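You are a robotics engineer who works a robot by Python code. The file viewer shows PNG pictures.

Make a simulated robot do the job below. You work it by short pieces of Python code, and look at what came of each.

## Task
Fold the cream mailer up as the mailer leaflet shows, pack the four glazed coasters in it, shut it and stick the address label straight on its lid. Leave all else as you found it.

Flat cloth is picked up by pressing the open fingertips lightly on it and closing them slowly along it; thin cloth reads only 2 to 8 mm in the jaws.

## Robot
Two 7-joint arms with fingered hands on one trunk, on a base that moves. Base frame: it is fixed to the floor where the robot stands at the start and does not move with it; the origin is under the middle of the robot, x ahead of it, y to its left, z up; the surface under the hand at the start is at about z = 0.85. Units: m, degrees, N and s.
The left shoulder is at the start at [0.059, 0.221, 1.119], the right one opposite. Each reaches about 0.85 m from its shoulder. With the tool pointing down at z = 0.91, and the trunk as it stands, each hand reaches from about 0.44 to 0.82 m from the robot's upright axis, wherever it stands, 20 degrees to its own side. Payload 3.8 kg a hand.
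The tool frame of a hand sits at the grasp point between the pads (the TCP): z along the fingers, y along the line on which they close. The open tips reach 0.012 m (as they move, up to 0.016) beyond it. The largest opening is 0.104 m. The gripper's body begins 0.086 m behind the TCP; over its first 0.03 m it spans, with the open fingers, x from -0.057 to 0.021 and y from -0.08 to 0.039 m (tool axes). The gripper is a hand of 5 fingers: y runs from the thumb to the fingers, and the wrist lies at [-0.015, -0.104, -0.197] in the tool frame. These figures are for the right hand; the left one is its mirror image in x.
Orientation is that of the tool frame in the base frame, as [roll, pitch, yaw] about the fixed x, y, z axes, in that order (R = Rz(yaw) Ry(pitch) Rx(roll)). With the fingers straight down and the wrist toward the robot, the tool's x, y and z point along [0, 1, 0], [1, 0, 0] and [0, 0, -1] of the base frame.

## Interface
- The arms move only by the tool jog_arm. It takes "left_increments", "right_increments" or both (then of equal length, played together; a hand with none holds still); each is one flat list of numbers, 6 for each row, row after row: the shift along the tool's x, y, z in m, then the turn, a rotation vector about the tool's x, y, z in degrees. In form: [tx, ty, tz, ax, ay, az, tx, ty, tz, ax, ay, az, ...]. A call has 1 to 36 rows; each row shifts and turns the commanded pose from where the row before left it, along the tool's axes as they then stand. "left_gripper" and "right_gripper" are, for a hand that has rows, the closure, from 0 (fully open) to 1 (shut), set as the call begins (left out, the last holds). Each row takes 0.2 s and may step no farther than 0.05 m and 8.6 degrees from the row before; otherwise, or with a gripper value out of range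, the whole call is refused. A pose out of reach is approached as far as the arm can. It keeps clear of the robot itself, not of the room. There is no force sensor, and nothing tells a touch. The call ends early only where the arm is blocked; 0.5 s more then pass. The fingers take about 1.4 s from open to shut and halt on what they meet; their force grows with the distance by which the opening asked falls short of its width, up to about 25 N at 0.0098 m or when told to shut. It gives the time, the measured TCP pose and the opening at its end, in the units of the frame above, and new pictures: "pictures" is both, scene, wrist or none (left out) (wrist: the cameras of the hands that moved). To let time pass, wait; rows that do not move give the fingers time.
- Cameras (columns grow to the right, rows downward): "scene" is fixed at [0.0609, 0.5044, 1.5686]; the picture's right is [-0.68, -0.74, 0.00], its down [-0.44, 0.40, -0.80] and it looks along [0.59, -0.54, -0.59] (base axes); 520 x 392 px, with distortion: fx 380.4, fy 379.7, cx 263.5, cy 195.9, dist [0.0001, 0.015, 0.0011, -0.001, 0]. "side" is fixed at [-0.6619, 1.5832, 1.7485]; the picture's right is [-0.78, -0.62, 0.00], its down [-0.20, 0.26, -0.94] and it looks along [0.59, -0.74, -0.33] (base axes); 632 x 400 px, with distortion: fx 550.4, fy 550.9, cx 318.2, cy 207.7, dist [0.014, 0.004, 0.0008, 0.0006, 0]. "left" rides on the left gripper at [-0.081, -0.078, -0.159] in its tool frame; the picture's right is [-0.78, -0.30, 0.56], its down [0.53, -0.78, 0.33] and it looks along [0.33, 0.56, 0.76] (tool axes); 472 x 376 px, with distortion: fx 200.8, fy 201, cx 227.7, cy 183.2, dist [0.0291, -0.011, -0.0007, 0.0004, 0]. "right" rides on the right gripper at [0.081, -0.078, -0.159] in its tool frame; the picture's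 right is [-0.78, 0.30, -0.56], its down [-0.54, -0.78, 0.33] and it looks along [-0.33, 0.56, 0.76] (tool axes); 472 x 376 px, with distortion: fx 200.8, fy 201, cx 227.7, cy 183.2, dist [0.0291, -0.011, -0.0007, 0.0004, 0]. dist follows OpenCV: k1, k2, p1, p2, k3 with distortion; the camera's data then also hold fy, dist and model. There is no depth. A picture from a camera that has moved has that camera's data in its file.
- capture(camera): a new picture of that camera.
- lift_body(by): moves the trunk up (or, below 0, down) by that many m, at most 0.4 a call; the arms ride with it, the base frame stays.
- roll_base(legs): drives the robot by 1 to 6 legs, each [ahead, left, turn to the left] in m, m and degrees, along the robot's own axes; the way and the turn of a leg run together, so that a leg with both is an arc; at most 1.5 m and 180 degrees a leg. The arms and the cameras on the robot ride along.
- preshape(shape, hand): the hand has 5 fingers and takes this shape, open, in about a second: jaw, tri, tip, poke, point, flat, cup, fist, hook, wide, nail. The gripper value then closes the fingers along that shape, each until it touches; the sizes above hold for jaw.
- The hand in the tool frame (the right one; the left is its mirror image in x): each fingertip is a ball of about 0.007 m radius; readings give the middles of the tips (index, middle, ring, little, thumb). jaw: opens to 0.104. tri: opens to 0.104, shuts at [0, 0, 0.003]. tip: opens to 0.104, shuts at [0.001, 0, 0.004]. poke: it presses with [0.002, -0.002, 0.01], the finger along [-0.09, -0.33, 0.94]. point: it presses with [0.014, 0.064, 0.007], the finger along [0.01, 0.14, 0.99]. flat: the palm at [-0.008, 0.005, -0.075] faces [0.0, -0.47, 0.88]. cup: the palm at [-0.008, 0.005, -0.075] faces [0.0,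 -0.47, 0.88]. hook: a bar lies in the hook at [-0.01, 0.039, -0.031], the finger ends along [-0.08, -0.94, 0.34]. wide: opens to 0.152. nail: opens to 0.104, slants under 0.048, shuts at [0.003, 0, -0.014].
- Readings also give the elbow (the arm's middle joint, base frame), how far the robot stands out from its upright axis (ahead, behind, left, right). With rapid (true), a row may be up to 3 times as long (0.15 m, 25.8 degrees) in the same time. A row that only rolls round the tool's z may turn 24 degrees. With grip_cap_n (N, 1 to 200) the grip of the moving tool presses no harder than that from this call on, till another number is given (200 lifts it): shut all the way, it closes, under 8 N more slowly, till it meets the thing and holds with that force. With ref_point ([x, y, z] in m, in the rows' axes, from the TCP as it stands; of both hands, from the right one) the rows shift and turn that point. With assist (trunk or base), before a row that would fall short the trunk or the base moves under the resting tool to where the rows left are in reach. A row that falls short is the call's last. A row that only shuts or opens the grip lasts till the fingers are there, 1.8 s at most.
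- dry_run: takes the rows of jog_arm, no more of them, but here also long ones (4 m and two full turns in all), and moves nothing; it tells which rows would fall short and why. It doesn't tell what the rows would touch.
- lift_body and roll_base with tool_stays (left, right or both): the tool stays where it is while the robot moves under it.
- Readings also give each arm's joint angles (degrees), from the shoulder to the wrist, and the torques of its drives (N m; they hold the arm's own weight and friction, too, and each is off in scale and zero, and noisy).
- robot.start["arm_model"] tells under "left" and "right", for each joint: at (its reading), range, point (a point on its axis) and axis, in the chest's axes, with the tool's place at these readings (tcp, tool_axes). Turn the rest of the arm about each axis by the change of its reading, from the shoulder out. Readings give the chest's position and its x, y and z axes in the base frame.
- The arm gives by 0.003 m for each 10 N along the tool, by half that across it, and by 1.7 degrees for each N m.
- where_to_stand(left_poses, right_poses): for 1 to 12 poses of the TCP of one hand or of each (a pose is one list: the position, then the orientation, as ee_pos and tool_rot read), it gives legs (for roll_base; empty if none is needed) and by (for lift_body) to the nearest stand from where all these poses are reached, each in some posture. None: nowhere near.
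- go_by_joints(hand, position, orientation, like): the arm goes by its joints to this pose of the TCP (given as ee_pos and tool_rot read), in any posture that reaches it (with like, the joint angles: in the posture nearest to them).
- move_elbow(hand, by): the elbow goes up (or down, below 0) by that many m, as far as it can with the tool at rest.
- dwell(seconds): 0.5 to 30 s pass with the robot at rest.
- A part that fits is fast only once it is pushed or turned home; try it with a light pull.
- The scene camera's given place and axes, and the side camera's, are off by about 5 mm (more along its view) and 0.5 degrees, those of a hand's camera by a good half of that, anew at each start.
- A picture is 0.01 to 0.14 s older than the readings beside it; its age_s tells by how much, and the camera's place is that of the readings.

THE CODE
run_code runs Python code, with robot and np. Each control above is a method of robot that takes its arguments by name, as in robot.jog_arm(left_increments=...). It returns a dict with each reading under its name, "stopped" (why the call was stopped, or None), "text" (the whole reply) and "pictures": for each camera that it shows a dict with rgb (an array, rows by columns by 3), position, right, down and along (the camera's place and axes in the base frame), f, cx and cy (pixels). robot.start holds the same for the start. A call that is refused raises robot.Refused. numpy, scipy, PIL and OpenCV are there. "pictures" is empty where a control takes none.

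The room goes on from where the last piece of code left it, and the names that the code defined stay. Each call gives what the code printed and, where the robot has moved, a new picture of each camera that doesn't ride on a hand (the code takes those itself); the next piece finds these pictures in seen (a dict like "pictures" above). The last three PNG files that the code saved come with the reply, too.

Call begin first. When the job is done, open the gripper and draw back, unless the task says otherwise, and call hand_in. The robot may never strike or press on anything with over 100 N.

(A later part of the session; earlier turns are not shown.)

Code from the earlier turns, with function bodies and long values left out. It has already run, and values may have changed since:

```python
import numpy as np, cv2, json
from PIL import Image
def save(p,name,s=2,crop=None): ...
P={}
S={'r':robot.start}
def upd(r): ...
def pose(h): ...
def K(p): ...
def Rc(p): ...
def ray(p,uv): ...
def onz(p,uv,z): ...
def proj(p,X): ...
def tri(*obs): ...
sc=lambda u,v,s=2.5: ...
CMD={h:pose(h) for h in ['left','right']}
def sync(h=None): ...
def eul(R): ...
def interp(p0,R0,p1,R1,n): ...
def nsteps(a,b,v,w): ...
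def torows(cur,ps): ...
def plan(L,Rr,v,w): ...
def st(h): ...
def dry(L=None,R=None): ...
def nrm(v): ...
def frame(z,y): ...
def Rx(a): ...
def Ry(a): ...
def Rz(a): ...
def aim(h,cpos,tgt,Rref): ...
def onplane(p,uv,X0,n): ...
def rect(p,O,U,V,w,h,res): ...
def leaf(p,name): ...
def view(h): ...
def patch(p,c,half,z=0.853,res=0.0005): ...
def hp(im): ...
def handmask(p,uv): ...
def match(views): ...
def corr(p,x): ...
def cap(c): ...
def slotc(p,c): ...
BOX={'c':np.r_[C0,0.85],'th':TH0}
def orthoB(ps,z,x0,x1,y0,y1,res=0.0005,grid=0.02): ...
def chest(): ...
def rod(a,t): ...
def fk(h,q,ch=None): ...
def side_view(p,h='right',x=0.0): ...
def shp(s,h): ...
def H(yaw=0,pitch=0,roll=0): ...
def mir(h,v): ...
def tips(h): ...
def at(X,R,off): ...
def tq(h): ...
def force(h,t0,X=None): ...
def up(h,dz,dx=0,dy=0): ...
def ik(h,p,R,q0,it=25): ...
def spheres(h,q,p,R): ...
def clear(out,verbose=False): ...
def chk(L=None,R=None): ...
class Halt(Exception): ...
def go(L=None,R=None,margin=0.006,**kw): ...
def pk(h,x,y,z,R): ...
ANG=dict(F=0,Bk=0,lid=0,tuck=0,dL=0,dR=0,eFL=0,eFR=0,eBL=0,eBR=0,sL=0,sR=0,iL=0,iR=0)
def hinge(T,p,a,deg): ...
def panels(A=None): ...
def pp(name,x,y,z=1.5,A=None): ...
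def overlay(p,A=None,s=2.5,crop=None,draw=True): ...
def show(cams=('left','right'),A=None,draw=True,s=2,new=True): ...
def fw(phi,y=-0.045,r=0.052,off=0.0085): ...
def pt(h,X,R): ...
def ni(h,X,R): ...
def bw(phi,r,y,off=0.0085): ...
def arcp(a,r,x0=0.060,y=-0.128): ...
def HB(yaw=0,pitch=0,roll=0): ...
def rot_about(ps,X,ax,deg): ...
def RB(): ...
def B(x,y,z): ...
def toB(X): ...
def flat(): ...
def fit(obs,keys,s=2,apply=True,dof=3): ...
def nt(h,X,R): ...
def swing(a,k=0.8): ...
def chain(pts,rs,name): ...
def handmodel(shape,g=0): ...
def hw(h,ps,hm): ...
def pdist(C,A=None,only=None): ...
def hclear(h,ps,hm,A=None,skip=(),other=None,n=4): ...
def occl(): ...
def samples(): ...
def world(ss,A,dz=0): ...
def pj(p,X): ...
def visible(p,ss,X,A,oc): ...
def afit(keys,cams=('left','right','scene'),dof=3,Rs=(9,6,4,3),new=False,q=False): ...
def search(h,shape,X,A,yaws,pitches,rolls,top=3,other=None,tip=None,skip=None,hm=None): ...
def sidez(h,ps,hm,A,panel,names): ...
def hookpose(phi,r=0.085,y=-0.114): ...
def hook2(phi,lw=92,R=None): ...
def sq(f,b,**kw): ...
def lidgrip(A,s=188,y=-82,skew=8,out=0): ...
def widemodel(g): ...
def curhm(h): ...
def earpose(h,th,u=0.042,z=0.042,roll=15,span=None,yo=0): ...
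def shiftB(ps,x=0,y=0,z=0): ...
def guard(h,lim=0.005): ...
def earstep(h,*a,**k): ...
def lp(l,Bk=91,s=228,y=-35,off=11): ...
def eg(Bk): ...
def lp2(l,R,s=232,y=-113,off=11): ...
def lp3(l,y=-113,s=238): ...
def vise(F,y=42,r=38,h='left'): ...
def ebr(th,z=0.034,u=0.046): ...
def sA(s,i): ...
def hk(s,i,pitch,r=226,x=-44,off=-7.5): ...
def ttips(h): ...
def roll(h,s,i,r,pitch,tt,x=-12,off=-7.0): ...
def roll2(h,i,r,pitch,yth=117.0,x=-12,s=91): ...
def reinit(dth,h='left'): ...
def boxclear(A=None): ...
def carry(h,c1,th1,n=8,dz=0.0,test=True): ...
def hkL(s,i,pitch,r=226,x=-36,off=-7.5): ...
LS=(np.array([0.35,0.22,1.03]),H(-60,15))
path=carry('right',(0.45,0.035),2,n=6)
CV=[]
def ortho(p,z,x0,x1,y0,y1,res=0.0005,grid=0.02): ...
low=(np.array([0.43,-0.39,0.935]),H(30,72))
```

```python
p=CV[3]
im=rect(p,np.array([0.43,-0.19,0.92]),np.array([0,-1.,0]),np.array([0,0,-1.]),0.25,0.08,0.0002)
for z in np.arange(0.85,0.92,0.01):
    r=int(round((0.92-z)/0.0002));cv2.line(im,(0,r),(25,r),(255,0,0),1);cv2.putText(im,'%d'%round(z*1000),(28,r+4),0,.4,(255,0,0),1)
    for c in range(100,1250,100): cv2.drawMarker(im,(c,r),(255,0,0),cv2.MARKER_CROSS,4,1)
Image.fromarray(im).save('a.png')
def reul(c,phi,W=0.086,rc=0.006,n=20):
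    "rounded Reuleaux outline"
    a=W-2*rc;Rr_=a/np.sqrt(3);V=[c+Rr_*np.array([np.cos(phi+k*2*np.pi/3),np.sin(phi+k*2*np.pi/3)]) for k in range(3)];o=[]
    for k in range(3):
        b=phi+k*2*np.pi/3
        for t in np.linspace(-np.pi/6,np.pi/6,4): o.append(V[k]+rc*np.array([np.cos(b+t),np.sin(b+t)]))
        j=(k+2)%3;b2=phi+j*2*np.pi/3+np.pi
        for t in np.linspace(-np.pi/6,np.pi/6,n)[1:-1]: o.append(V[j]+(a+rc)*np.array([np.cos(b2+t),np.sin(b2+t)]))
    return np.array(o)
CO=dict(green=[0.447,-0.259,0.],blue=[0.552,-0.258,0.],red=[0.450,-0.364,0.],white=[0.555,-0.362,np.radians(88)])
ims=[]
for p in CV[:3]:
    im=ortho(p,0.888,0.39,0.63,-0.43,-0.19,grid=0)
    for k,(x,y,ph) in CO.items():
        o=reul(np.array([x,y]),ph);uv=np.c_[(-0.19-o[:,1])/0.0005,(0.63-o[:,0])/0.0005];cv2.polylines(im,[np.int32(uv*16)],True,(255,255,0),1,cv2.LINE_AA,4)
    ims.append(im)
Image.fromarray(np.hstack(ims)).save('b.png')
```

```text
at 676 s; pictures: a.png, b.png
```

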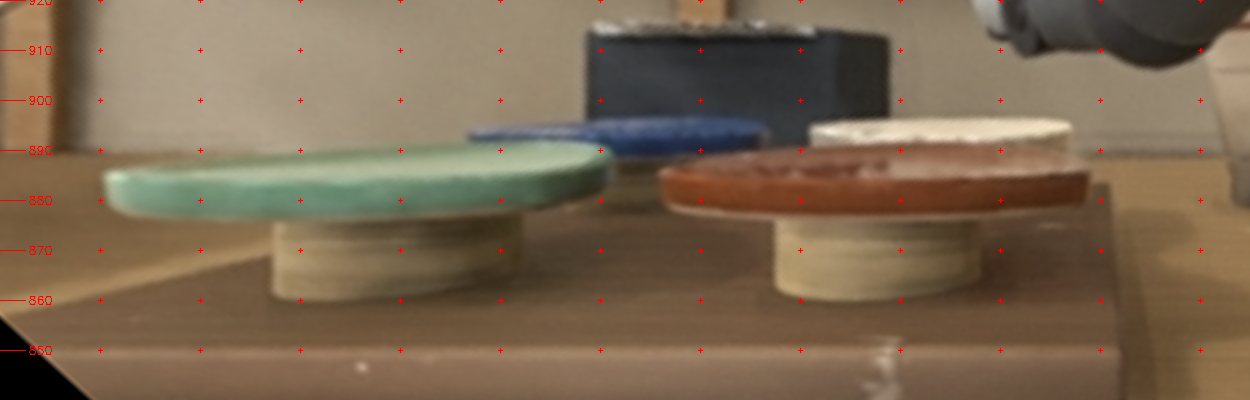

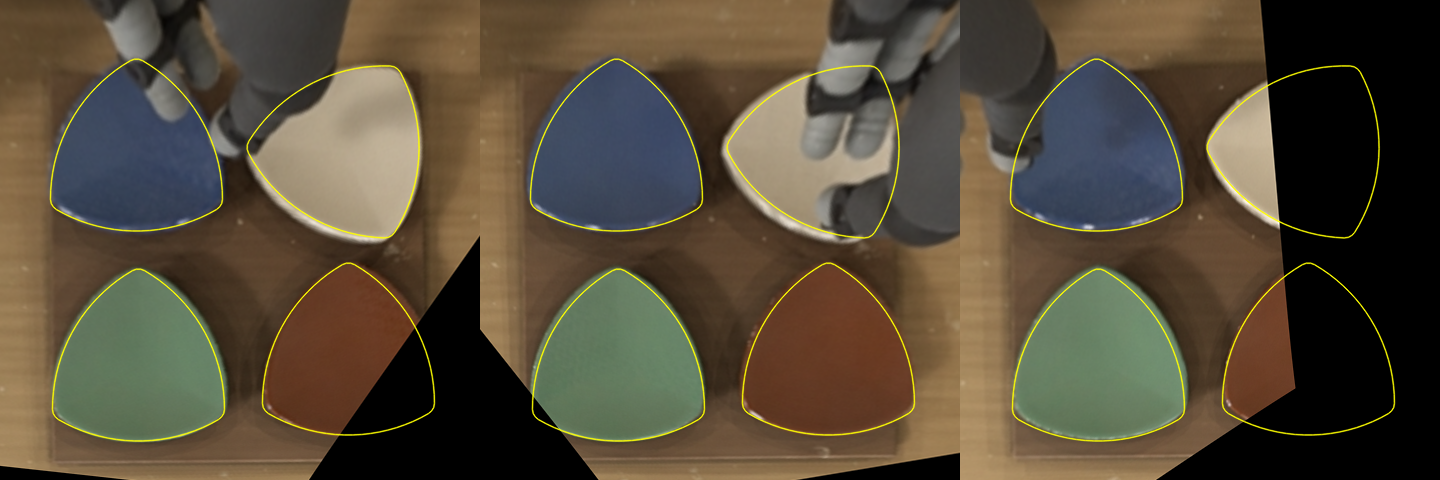

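```python
go(R=[(np.array([0.44,-0.37,0.98]),H(45,30)),(np.array([0.45,-0.364,0.96]),H(60,0))],v=0.05,w=8)
shp('tri','right');go(gr=0.0)
TT0=ttips('right');print(np.round(TT0*1000,1),S['r']['right_width'])
go(gr=0.17);TT1=ttips('right');print(np.round(TT1*1000,1),S['r']['right_width'])
go(gr=0.0)
def trimodel(g):
    n,C,r=handmodel('jaw',g);k=[i for i,s in enumerate(n) if not s.startswith(('ring','lit'))]
    n2,C2,r2=handmodel('tip',g);k2=[i for i,s in enumerate(n2) if s.startswith(('ring','lit'))]
    return [n[i] for i in k]+[n2[i] for i in k2],np.vstack([C[k],C2[k2]]),np.r_[r[k],r2[k2]]
print([(j['range']) for j in robot.start['arm_model']['right']['joints']] if 'joints' in robot.start['arm_model']['right'] else robot.start['arm_model']['right'])
ps=(B(0.003,0,0.014),HB(90,0));print(hclear('right',ps,trimodel(0.05),None,('indtip','midtip','thtip','ind2','mid2','th2'),None,5))
CV.append(dict(cap('right')));Image.fromarray(cv2.resize(CV[-1]['rgb'],None,fx=2,fy=2,interpolation=cv2.INTER_CUBIC)).save('a.png')
```

```text
right p [ 0.4501 -0.3647  0.9625] err mm [ 0.1 -0.7  2.5] rot err [ 0.1 -0.2  0.4] w 0.0101 q [36.0, 54.2, -10.1, 82.9, 85.6, -87.4, -53.5] elb [0.0919, -0.4532, 1.0707]
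right p [ 0.4501 -0.3647  0.9621] err mm [ 0.1 -0.7  2.1] rot err [ 0.2 -0.1  0.4] w 0.1026 q [36.0, 54.1, -10.2, 82.9, 85.5, -87.4, -53.5] elb [0.0919, -0.4532, 1.0707]
[[  9.1  59.9   2.4]
 [ -8.8  59.    4. ]
 [-25.3  -8.5 -53.3]
 [-36.2  -8.4 -62.3]
 [ -0.5 -60.2   0.8]] 0.1026
right p [ 0.4501 -0.3647  0.9622] err mm [ 0.1 -0.7  2.2] rot err [ 0.2 -0.1  0.4] w 0.0852 q [36.0, 54.1, -10.2, 82.9, 85.5, -87.4, -53.5] elb [0.0919, -0.4532, 1.0707]
[[  8.6  49.5   3.9]
 [ -8.7  49.8   4.1]
 [-25.3  -7.  -55. ]
 [-37.7  -8.1 -62.3]
 [  0.  -50.1   3.4]] 0.0852
right p [ 0.4501 -0.3647  0.9621] err mm [ 0.1 -0.7  2.1] rot err [ 0.2 -0.1  0.4] w 0.1035 q [36.0, 54.1, -10.2, 82.9, 85.5, -87.4, -53.5] elb [0.0919, -0.4532, 1.0707]
{'at': [62.49, 73.23, -18.76, 122.37, -104.99, 96.5, -143.54], 'range': [[-66.0, 170.0], [-23.0, 147.0], [-147.0, 147.0], [2.0, 144.0], [-164.0, 164.0], [-115.0, 115.0], [-172.0, 172.0]], 'point': [[0.0397, -0.152, 0.0002], [0.0397, -0.2211, 0.0002], [0.0621, -0.3049, -0.0114], [0.1354, -0.4979, -0.018], [0.2016, -0.4583, 0.059], [0.3049, -0.3265, 0.2064], [0.3451, -0.3265, 0.1688]], 'axis': [[0.0, -1.0, 0.0], [-0.4617, 0.0, -0.887], [0.2559, -0.9575, -0.1332], [-0.6557, -0.2731, 0.7039], [0.4629, 0.591, 0.6606], [-0.4066, 0.8038, -0.4342], [0.7301, 0.0002, -0.6833]], 'slides': [False, False, False, False, False, False, False], 'tcp': [0.4417, -0.3115, 0.03], 'tool_axes': [[-0.0007, 1.0, -0.0004], [0.9851, 0.0007, 0.1719], [0.1719, -0.0003, -0.9851]]}
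[(13.7, 'Bk', 'lit1'), (14.1, 'lid', 'lit0'), (23.2, 'floor', 'ind1'), (26.2, 'table', 'ind1'), (29.2, 'iL', 'mid1')]
at 682 s; pictures: scene, side, a.png
```

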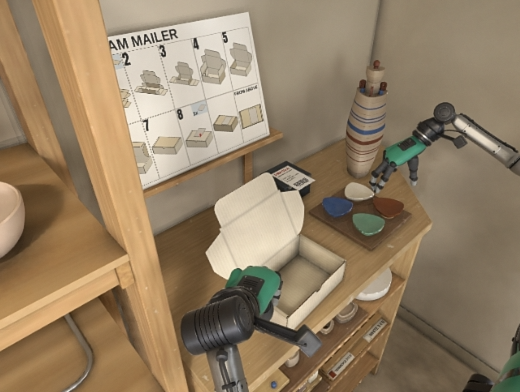

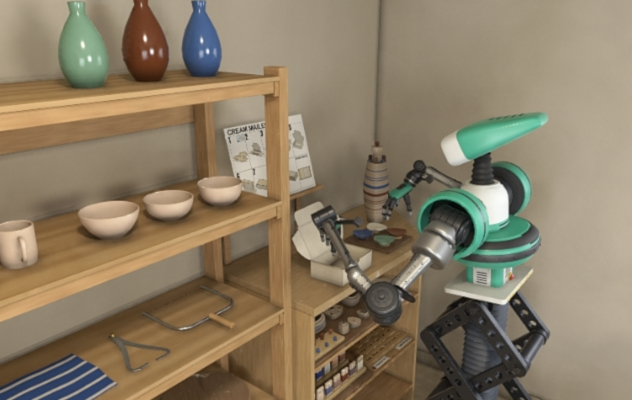

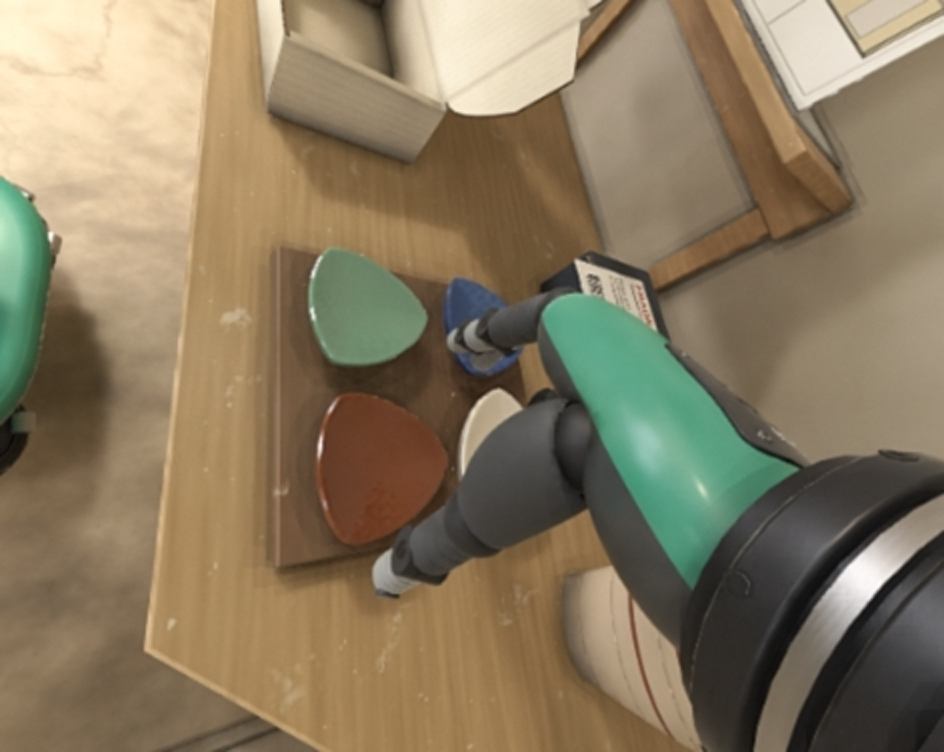

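```python
CO=dict(red=[0.4497,-0.3635,60],green=[0.447,-0.2593,60],white=[0.5548,-0.3615,28],blue=[0.5523,-0.2577,60])
def fine(h,ps,n=2,v=0.015,tol=0.0007):
    kw={'L' if h=='left' else 'R':ps};go(**kw,v=v,q=True)
    for i in range(n):
        e=pose(h)[0]-ps[0]
        if np.linalg.norm(e)<tol:break
        if np.linalg.norm(e)>0.005: st(h);raise Halt('fine %s'%e)
        go(**{'L' if h=='left' else 'R':(CMD[h][0]-e*0.8,ps[1])},v=v,q=True)
    print('fine',h,np.round((pose(h)[0]-ps[0])*1000,1))
def cpose(k,z=0.8875):
    x,y,yaw=CO[k];R=H(yaw,0);return (np.array([x,y,z])-0.0057*R[:,1],R)
def cview(k,name):
    p=cap('right');im=cv2.resize(p['rgb'],None,fx=4,fy=4,interpolation=cv2.INTER_CUBIC)
    x,y,yaw=CO[k];o=reul(np.array([x,y]),np.radians(yaw+180));uv=(pj(p,np.c_[o,np.full(len(o),0.888)])+.5)*4-.5
    cv2.polylines(im,[np.int32(uv*16)],True,(255,255,0),1,cv2.LINE_AA,4);Image.fromarray(im[520:1320,500:1300]).save(name)
fine('right',cpose('red',0.915),v=0.03)
cview('red','a.png')
fine('right',cpose('red'))
cview('red','b.png');print(np.round(tips('right'),4))
```

```text
fine right [-0.2  0.4  0.1]
fine right [-0.2 -0.7 -1.8]
[[ 0.4673 -0.315   0.8831]
 [ 0.4839 -0.322   0.8817]
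 [ 0.4651 -0.3876  0.9407]
 [ 0.4753 -0.3947  0.9481]
 [ 0.4174 -0.4206  0.8844]]
at 686 s; pictures: scene, side, a.png, b.png
```

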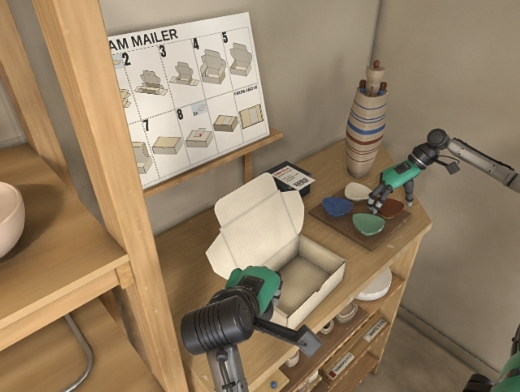

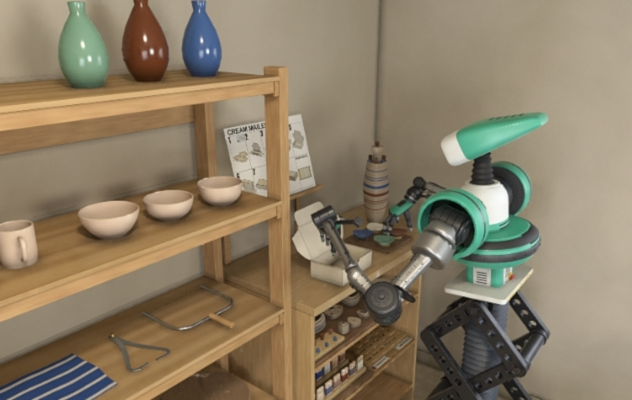

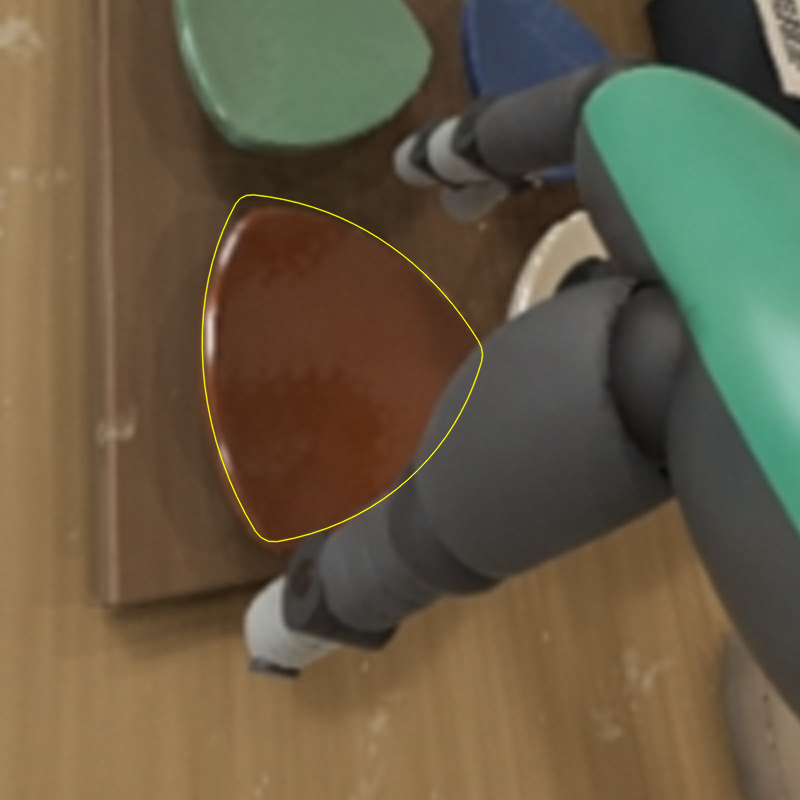

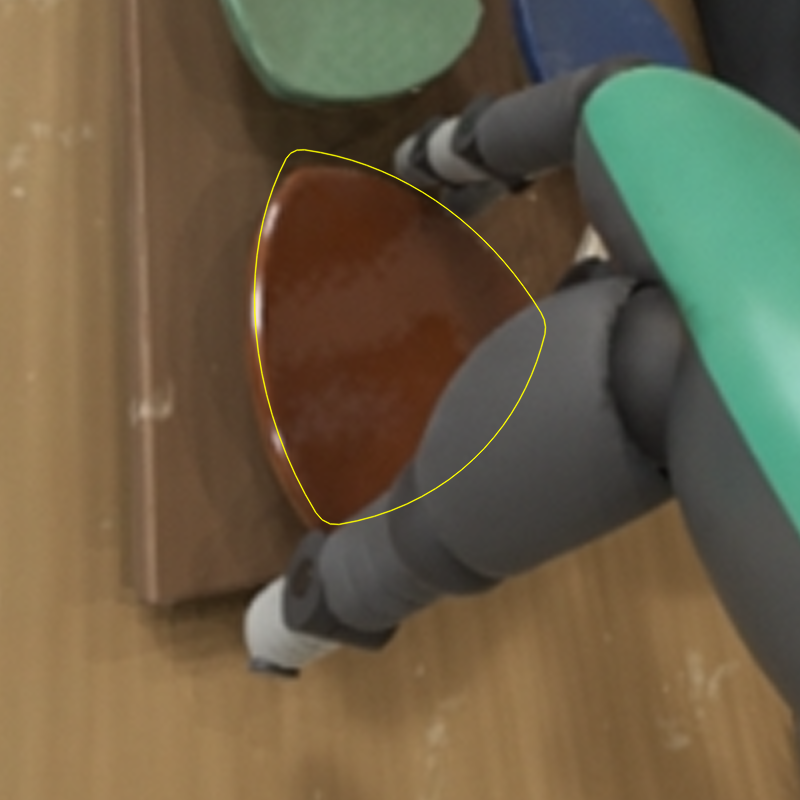

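```python
go(R=(CMD['right'][0]+np.array([-0.0003,-0.0005,0.0015]),CMD['right'][1]),v=0.01)
go(gr=0.45,cap=7)
upd(robot.dwell(seconds=0.7));st('right');print(np.round(tips('right'),4))
go(gr=0.46,cap=11)
go(R=up('right',0.025),v=0.012)
print(np.round(ttips('right')*1000,1))
cview('red','a.png')
cap('scene');Image.fromarray(overlay(P['scene'],None,7,(310,150,440,260),False)).save('b.png')
cap('left');Image.fromarray(overlay(P['left'],None,7,(220,10,340,110),False)).save('c.png')
```

```text
right p [ 0.4457 -0.3697  0.8895] err mm [-0.5 -0.6  2.3] rot err [-0.  -0.1  0.4] w 0.1036 q [29.3, 51.7, -10.3, 79.3, 84.0, -80.9, -60.0] elb [0.0842, -0.444, 1.0485]
right p [ 0.4458 -0.3696  0.8896] err mm [-0.4 -0.5  2.4] rot err [-0.  -0.1  0.4] w 0.0827 q [29.3, 51.7, -10.3, 79.3, 84.0, -80.9, -60.0] elb [0.0842, -0.444, 1.0485]
right p [ 0.4458 -0.3696  0.8895] err mm [-0.4 -0.5  2.3] rot err [-0.  -0.1  0.4] w 0.0819 q [29.3, 51.7, -10.3, 79.3, 84.0, -80.9, -60.0] elb [0.0842, -0.444, 1.0485]
[[ 0.4623 -0.3247  0.8855]
 [ 0.4767 -0.3325  0.885 ]
 [ 0.4632 -0.3871  0.9533]
 [ 0.4737 -0.3926  0.9583]
 [ 0.4222 -0.4117  0.8861]]
right p [ 0.4458 -0.3695  0.8896] err mm [-0.4 -0.4  2.4] rot err [-0.  -0.1  0.4] w 0.082 q [29.3, 51.7, -10.3, 79.3, 84.0, -80.9, -60.0] elb [0.0842, -0.444, 1.0485]
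right p [ 0.4469 -0.3696  0.914 ] err mm [ 0.7 -0.5  1.8] rot err [-0.1 -0.2  0.4] w 0.0821 q [30.7, 52.9, -9.6, 81.2, 84.6, -83.1, -57.7] elb [0.0832, -0.4472, 1.0561]
[[  8.4  46.4   3.8]
 [ -8.5  47.5   4.5]
 [-24.3  -3.6 -64.5]
 [-37.7  -4.9 -69.9]
 [  0.  -47.4   3.4]]
at 690 s; pictures: scene, side, a.png, b.png, c.png
```

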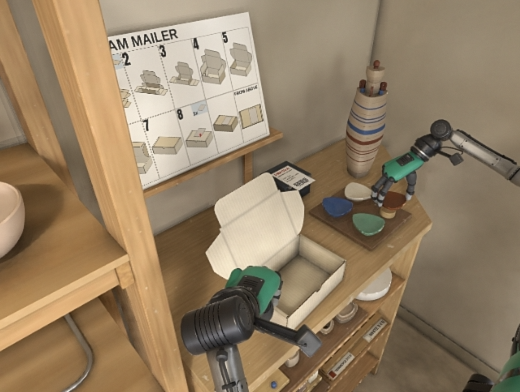

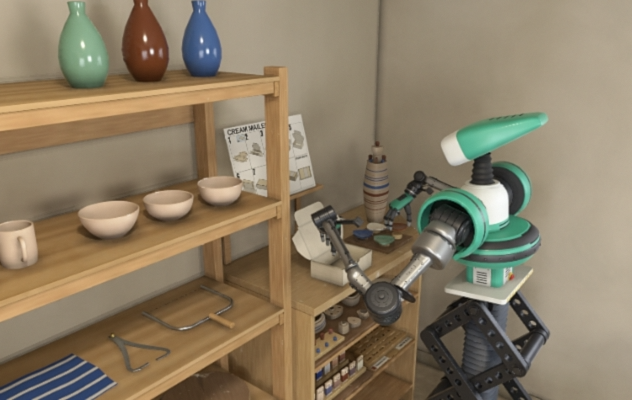

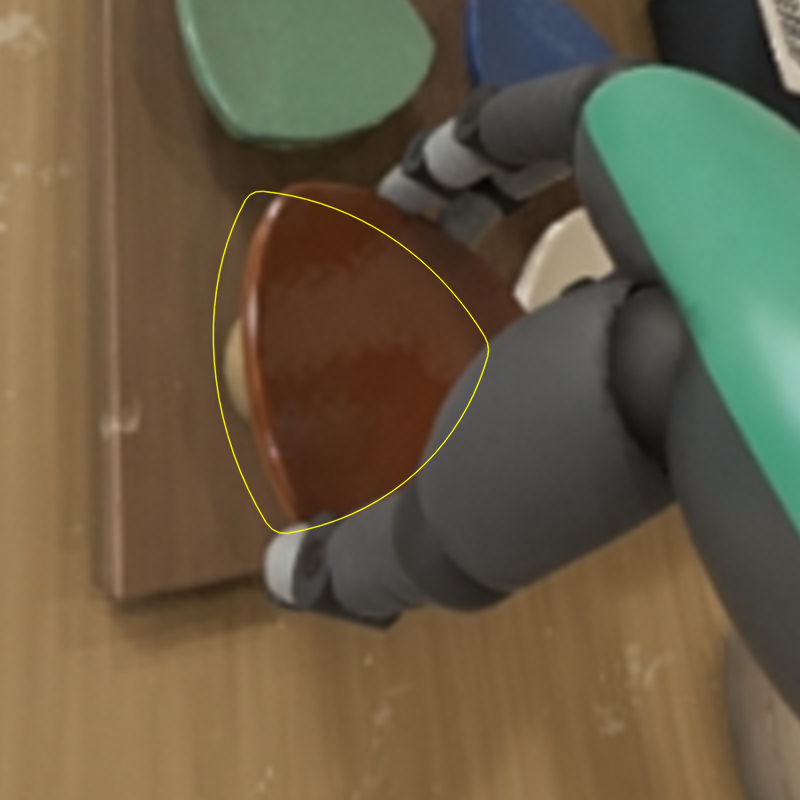

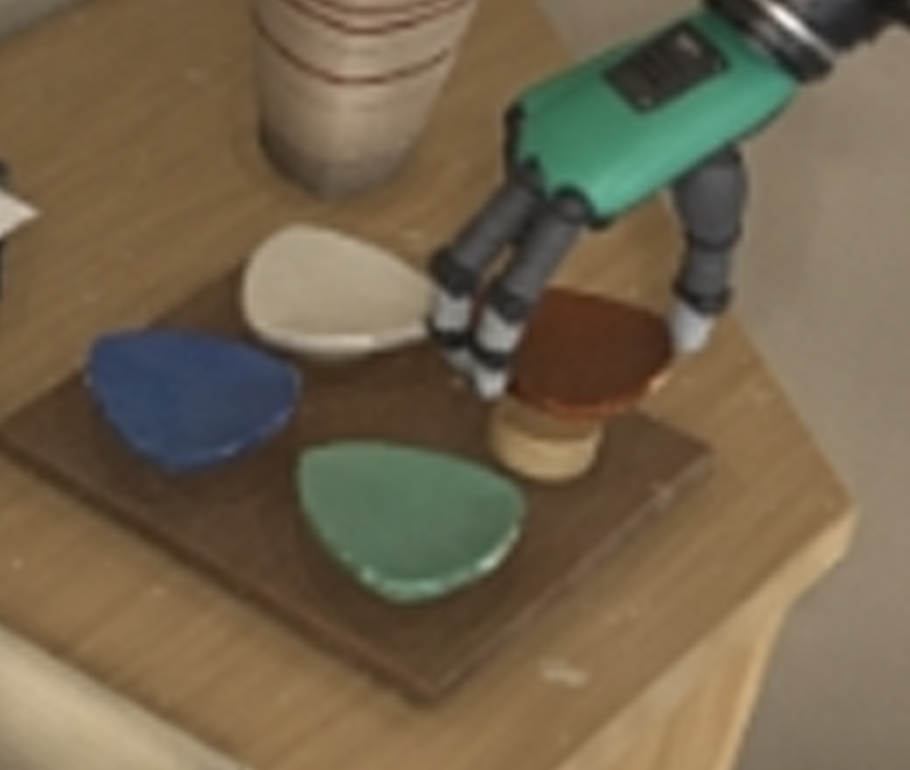

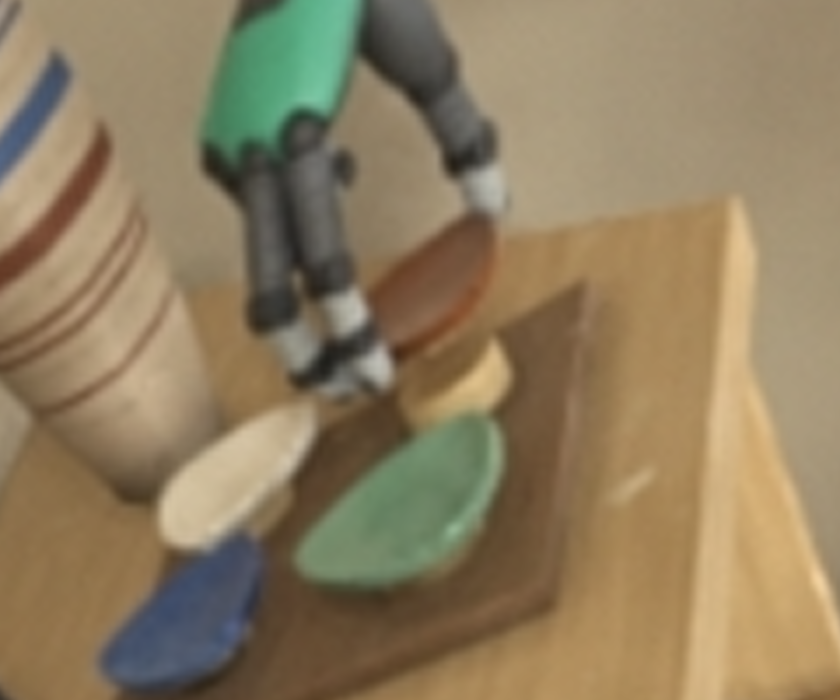

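```python
TM=trimodel(0.2)
def ppose(z,x=0.004): 
    R=HB(90,0);return (B(x,0,z)-0.0057*R[:,1],R)
def pathclear(h,ps,hm,A=None,skip=(),other=None,n=6):
    cur=CMD[h];worst=[]
    from scipy.spatial.transform import Rotation as Ro,Slerp
    for q in ps:
        sl=Slerp([0,1],Ro.from_matrix([cur[1],q[1]]))
        for t in np.linspace(0,1,n+1)[1:]:
            worst+=hclear(h,(cur[0]*(1-t)+q[0]*t,sl(t).as_matrix()),hm,A,skip,other,2)
        cur=q
    out={}
    for w in sorted(worst): out.setdefault(w[1],w)
    return list(out.values())[:4]
p,R=CMD['right']
path=[(np.array([p[0],p[1],0.955]),R),(np.array([0.44,-0.15,0.96]),H(80,0)),ppose(0.11)]
print(pathclear('right',path,TM),chk(R=path+[ppose(0.014)]))
go(R=path,v=0.035,w=4)
afit([],('left','right','scene'),new=True)
go(R=ppose(0.03),v=0.025)
print(np.round(ttips('right')*1000,1))
show(('left','right'),draw=False)
```

```text
{} {'right': array([ 53.,  11., -44.,  68.,  70., -80., -58.])}
[(16.2, 'coasters', 'indtip'), (36.1, 'iR', 'indtip'), (36.3, 'sR', 'indtip'), (53.5, 'lid', 'lit1')] {'right shelf': (0.273, 23, 'palm'), 'right ledge': (0.163, 25, 'wrist'), 'right leaflet': (0.182, 23, 'wrist'), 'right beam': (0.259, 24, 'wrist'), 'right wall': (0.287, 23, 'wrist'), 'right table': (0.074, 28, 'palm'), 'right disp': (0.171, 5, 'palm'), 'right vase': (0.102, 0, 'palm'), 'right coasters': (0.093, 0, 'palm'), 'arms': (0.174, 23, 'palm-palm')}
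right p [0.4502 0.0329 0.9616] err mm [-1.8  0.2  1.6] rot err [-0.1 -0.   0.2] w 0.0827 q [59.6, 11.8, -40.9, 74.9, 71.7, -88.9, -49.3] elb [0.2199, -0.2538, 1.0569]
c [0.4491 0.04   0.85  ] th 4.1  {} n [91, 101, 83] med 0.78
right p [0.4511 0.0342 0.8791] err mm [-2.4 -0.4 -0.9] rot err [-0.1 -0.   0.6] w 0.0827 q [53.7, 11.2, -43.0, 69.8, 69.2, -81.7, -56.3] elb [0.2051, -0.2514, 1.0307]
[[  8.4  45.4   5.3]
 [ -8.5  47.5   4.5]
 [-24.3  -3.6 -64.5]
 [-37.7  -4.9 -69.9]
 [ -0.  -47.4   3.4]]
at 695 s; pictures: scene, side, v0_left.png, v1_right.png
```

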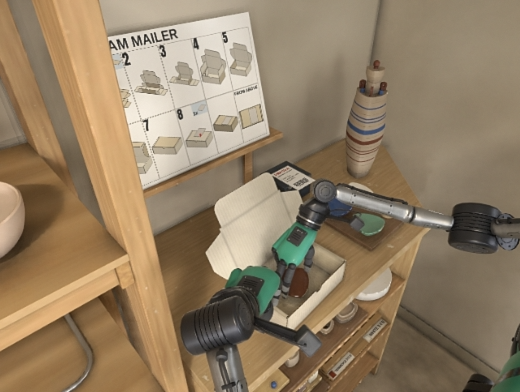

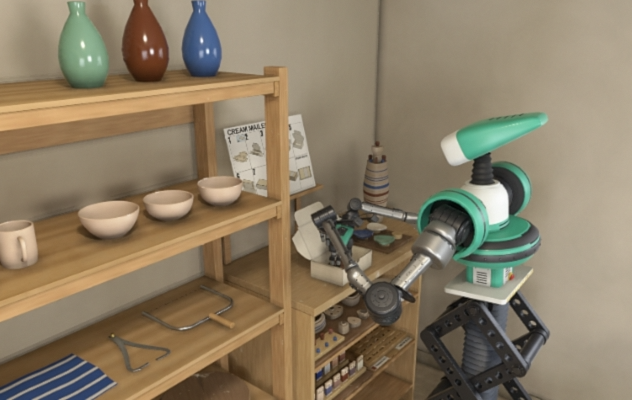

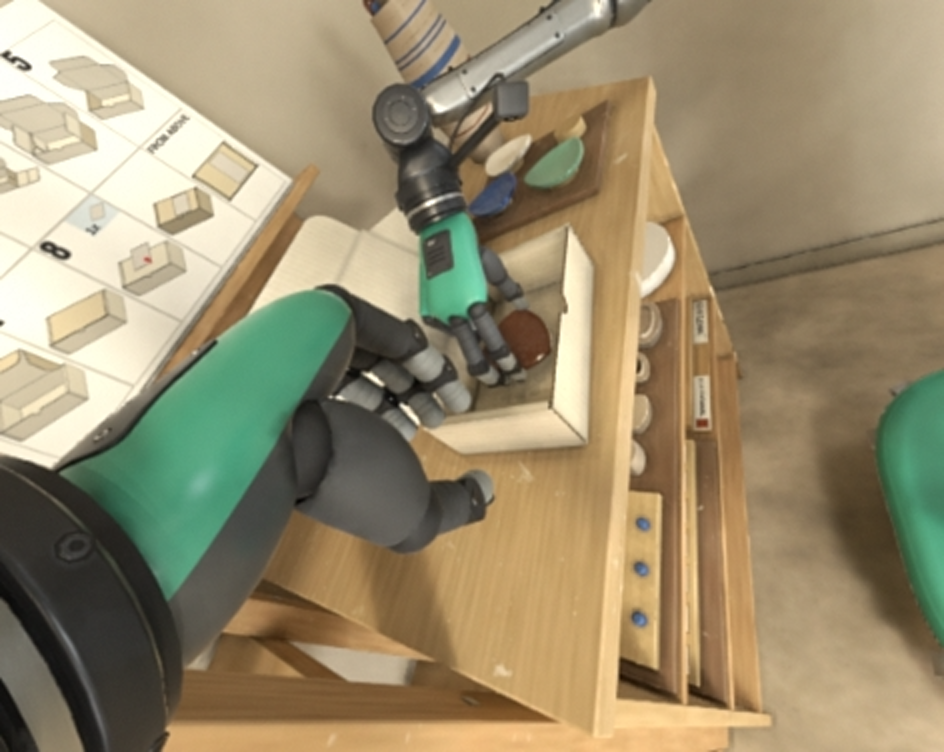

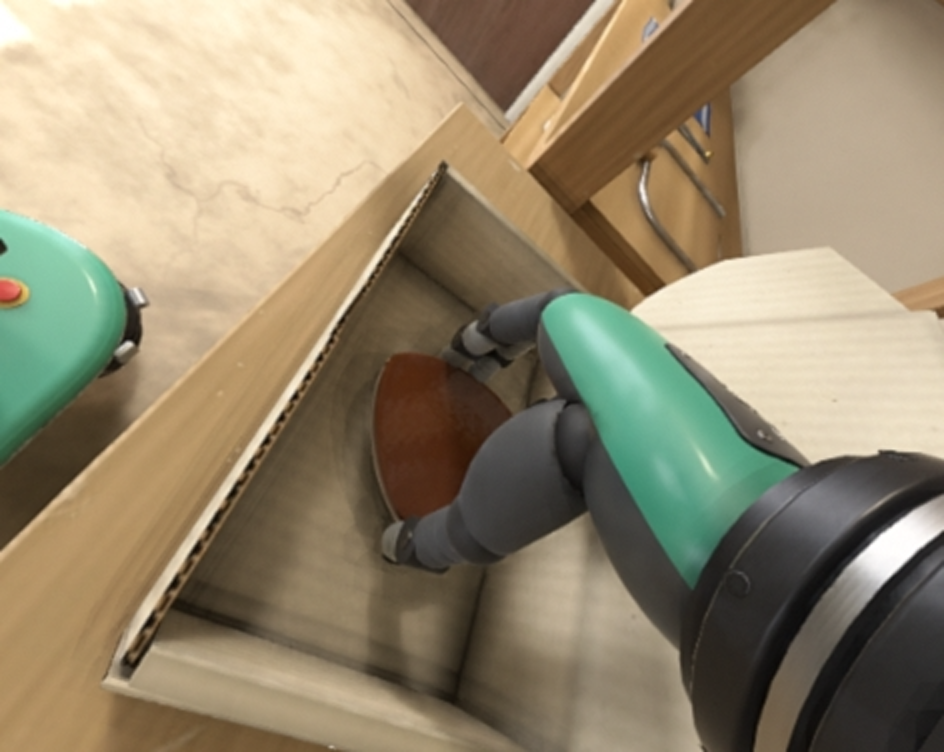

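```python
go(R=ppose(0.0142,x=0.007),v=0.012)
go(gr=0.0,cap=11)
upd(robot.dwell(seconds=0.5))
go(R=ppose(0.105,x=0.005),v=0.03)
show(('left','right'),draw=False)
def grab(k):
    fine('right',cpose(k,0.915),v=0.04,n=1)
    go(R=(cpose(k,0.8865)[0]+CMD['right'][0]-cpose(k,0.915)[0],cpose(k)[1]),v=0.02)
    e=pose('right')[0]-cpose(k,0.8875)[0];print('e',np.round(e*1000,1))
    cview(k,'g.png')
p,R=CMD['right']
go(R=[(np.array([0.44,-0.15,0.96]),H(75,0)),cpose('green',0.95)],v=0.05,w=6)
grab('green')
```

```text
right p [0.4539 0.0354 0.8647] err mm [-2.6  0.5  0.5] rot err [0.  0.  0.6] w 0.0827 q [53.4, 10.4, -43.2, 67.1, 69.0, -80.2, -58.4] elb [0.2009, -0.2481, 1.0263]
right p [0.4547 0.0346 0.8655] err mm [-1.8 -0.3  1.3] rot err [0.  0.  0.5] w 0.1019 q [53.3, 10.5, -43.2, 67.1, 68.9, -80.2, -58.4] elb [0.2009, -0.2481, 1.0263]
right p [0.4518 0.0341 0.9552] err mm [-2.7 -0.6  0.2] rot err [-0.1 -0.1  0.5] w 0.1016 q [59.7, 12.0, -41.6, 74.2, 72.0, -87.9, -49.8] elb [0.2202, -0.2557, 1.0584]
right p [ 0.4437 -0.2638  0.9515] err mm [-0.5  0.4  1.5] rot err [-0.3  0.2  0.3] w 0.1016 q [34.6, 48.9, -15.4, 95.5, 79.0, -83.0, -39.8] elb [0.1026, -0.4316, 1.046]
fine right [ 0.4 -0.5 -1.4]
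right p [ 0.4449 -0.2658  0.8864] err mm [-0.3  0.4  0.3] rot err [-0.2  0.1  0.5] w 0.1016 q [29.2, 47.0, -16.6, 91.9, 76.9, -76.7, -45.3] elb [0.0857, -0.4276, 1.031]
e [ 0.8 -1.6 -1.1]
at 703 s; pictures: scene, side, v0_left.png, v1_right.png, g.png
```

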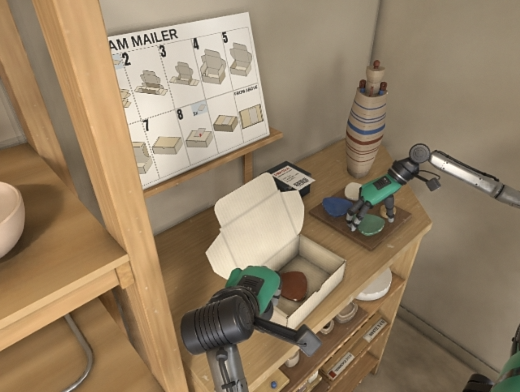

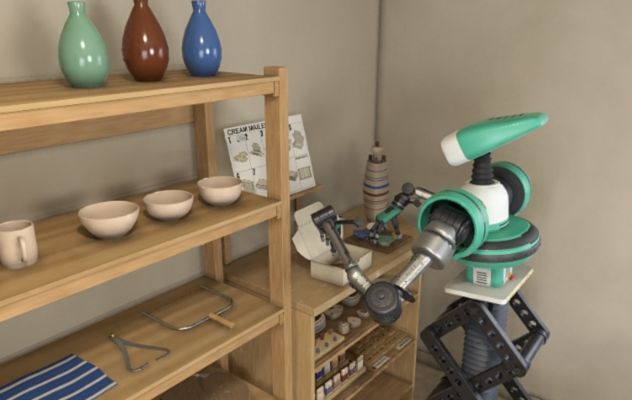

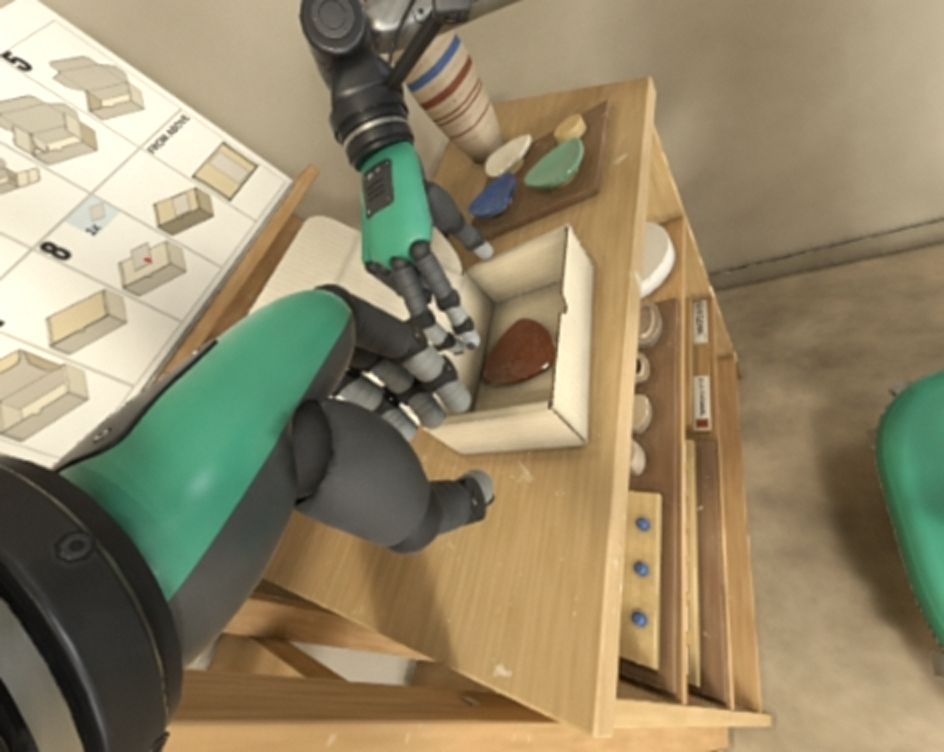

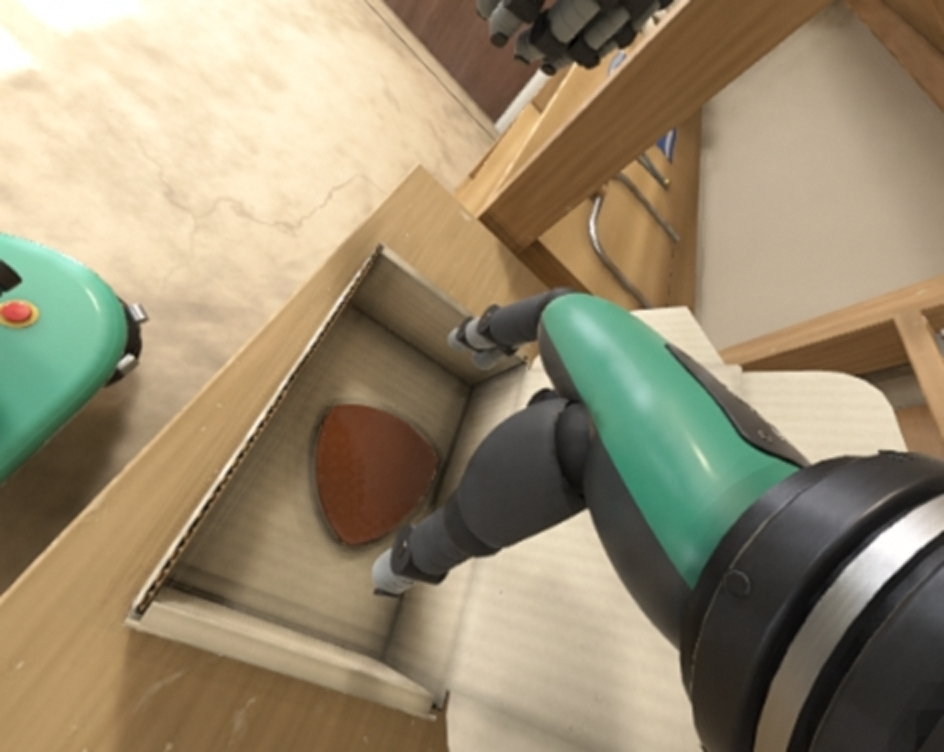

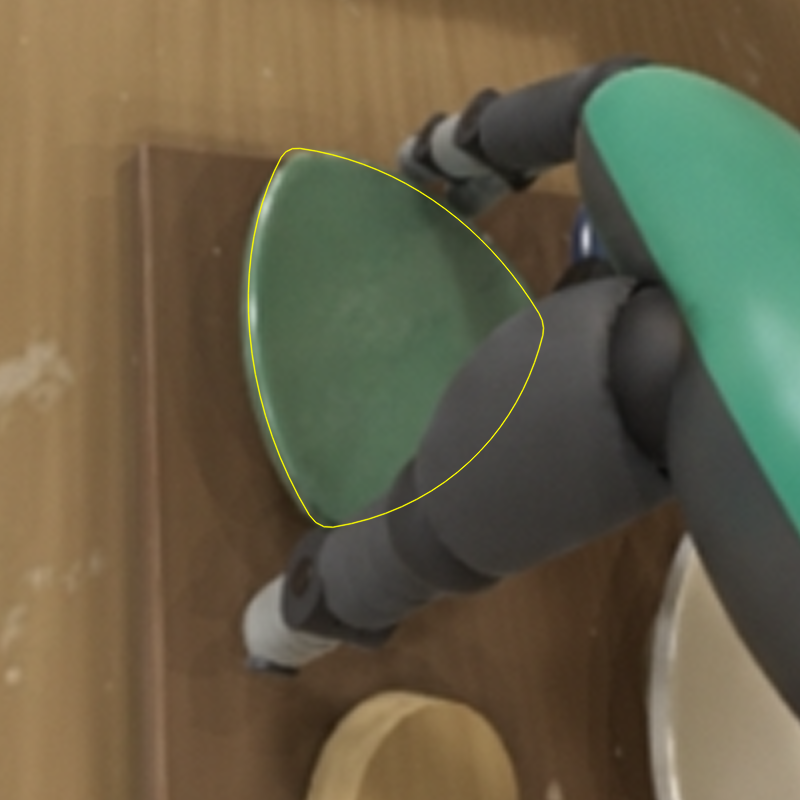

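```python
def closelift():
    go(gr=0.45,cap=7,q=True);upd(robot.dwell(seconds=0.7));go(gr=0.46,cap=12)
    z=pose('right')[0][2];go(R=up('right',0.02),v=0.012,q=True);print('w',S['r']['right_width'],'bottom below TCP',round(z-0.879,4))
    if not 0.078<S['r']['right_width']<0.088: raise Halt('grip')
    return z-0.879
def bring(zb):
    p,R=CMD['right'];path=[(np.array([p[0],p[1],0.955]),R),(np.array([0.44,-0.15,0.96]),H(80,0)),ppose(0.11,x=0.007)]
    print(pathclear('right',path,TM));go(R=path,v=0.035,w=4,q=True);go(R=ppose(zb,x=0.007),v=0.025)
go(R=(CMD['right'][0]+np.array([-0.0005,0.001,0.0008]),CMD['right'][1]),v=0.01)
dz=closelift()
bring(0.003+0.009+dz+0.010)
show(('left','right'),draw=False,s=3)
```

```text
right p [ 0.4431 -0.2649  0.8888] err mm [-1.6  0.3  1.9] rot err [-0.2  0.1  0.5] w 0.1016 q [29.1, 47.1, -16.6, 92.1, 76.8, -76.7, -45.1] elb [0.0847, -0.4287, 1.0271]
right p [ 0.443  -0.2649  0.8887] err mm [-1.7  0.3  1.8] rot err [-0.2  0.1  0.5] w 0.0808 q [29.1, 47.1, -16.6, 92.1, 76.8, -76.7, -45.1] elb [0.0847, -0.4287, 1.0271]
w 0.0425 bottom below TCP 0.0097
Traceback (most recent call last):
  File "code138", line 10, in <module>
    dz=closelift()
  File "code138", line 4, in closelift
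    if not 0.078<S['r']['right_width']<0.088: raise Halt('grip')
                                              ^^^^^^^^^^^^^^^^^^
Halt: grip
at 707 s; pictures: scene, side
```

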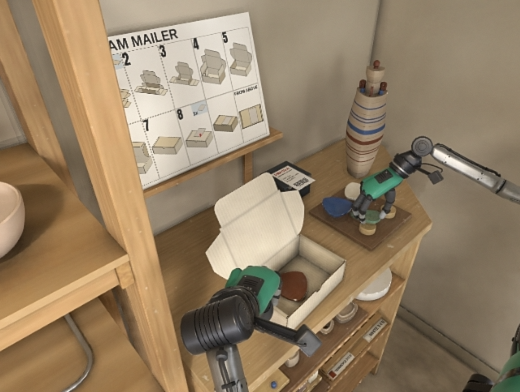

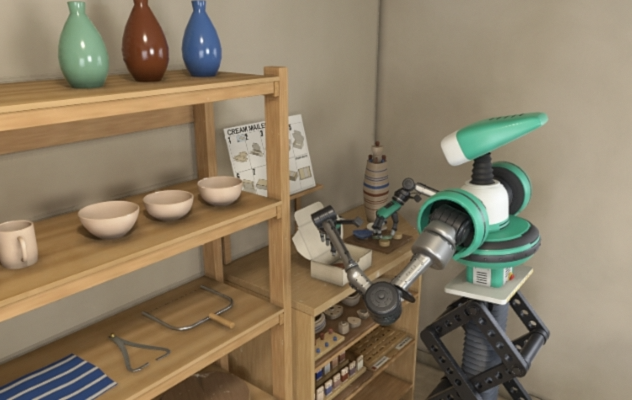

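```python
st('right');print(np.round(ttips('right')*1000,1))
cview('green','a.png')
cap('scene');Image.fromarray(overlay(P['scene'],None,8,(315,160,425,260),False)).save('b.png')
cap('left');Image.fromarray(overlay(P['left'],None,8,(220,20,330,120),False)).save('c.png')
```

```text
right p [ 0.445  -0.2651  0.9076] err mm [0.3 0.1 0.7] rot err [-0.2  0.1  0.5] w 0.0425 q [30.6, 47.8, -16.1, 93.5, 77.5, -78.7, -43.4] elb [0.0904, -0.4269, 1.0375]
[[  8.1  28.1   4.3]
 [ -8.4  29.8   3.3]
 [-25.4  -4.5 -64.4]
 [-37.2  -5.5 -70.5]
 [  0.8 -21.8   2.2]]
at 707 s; pictures: a.png, b.png, c.png
```

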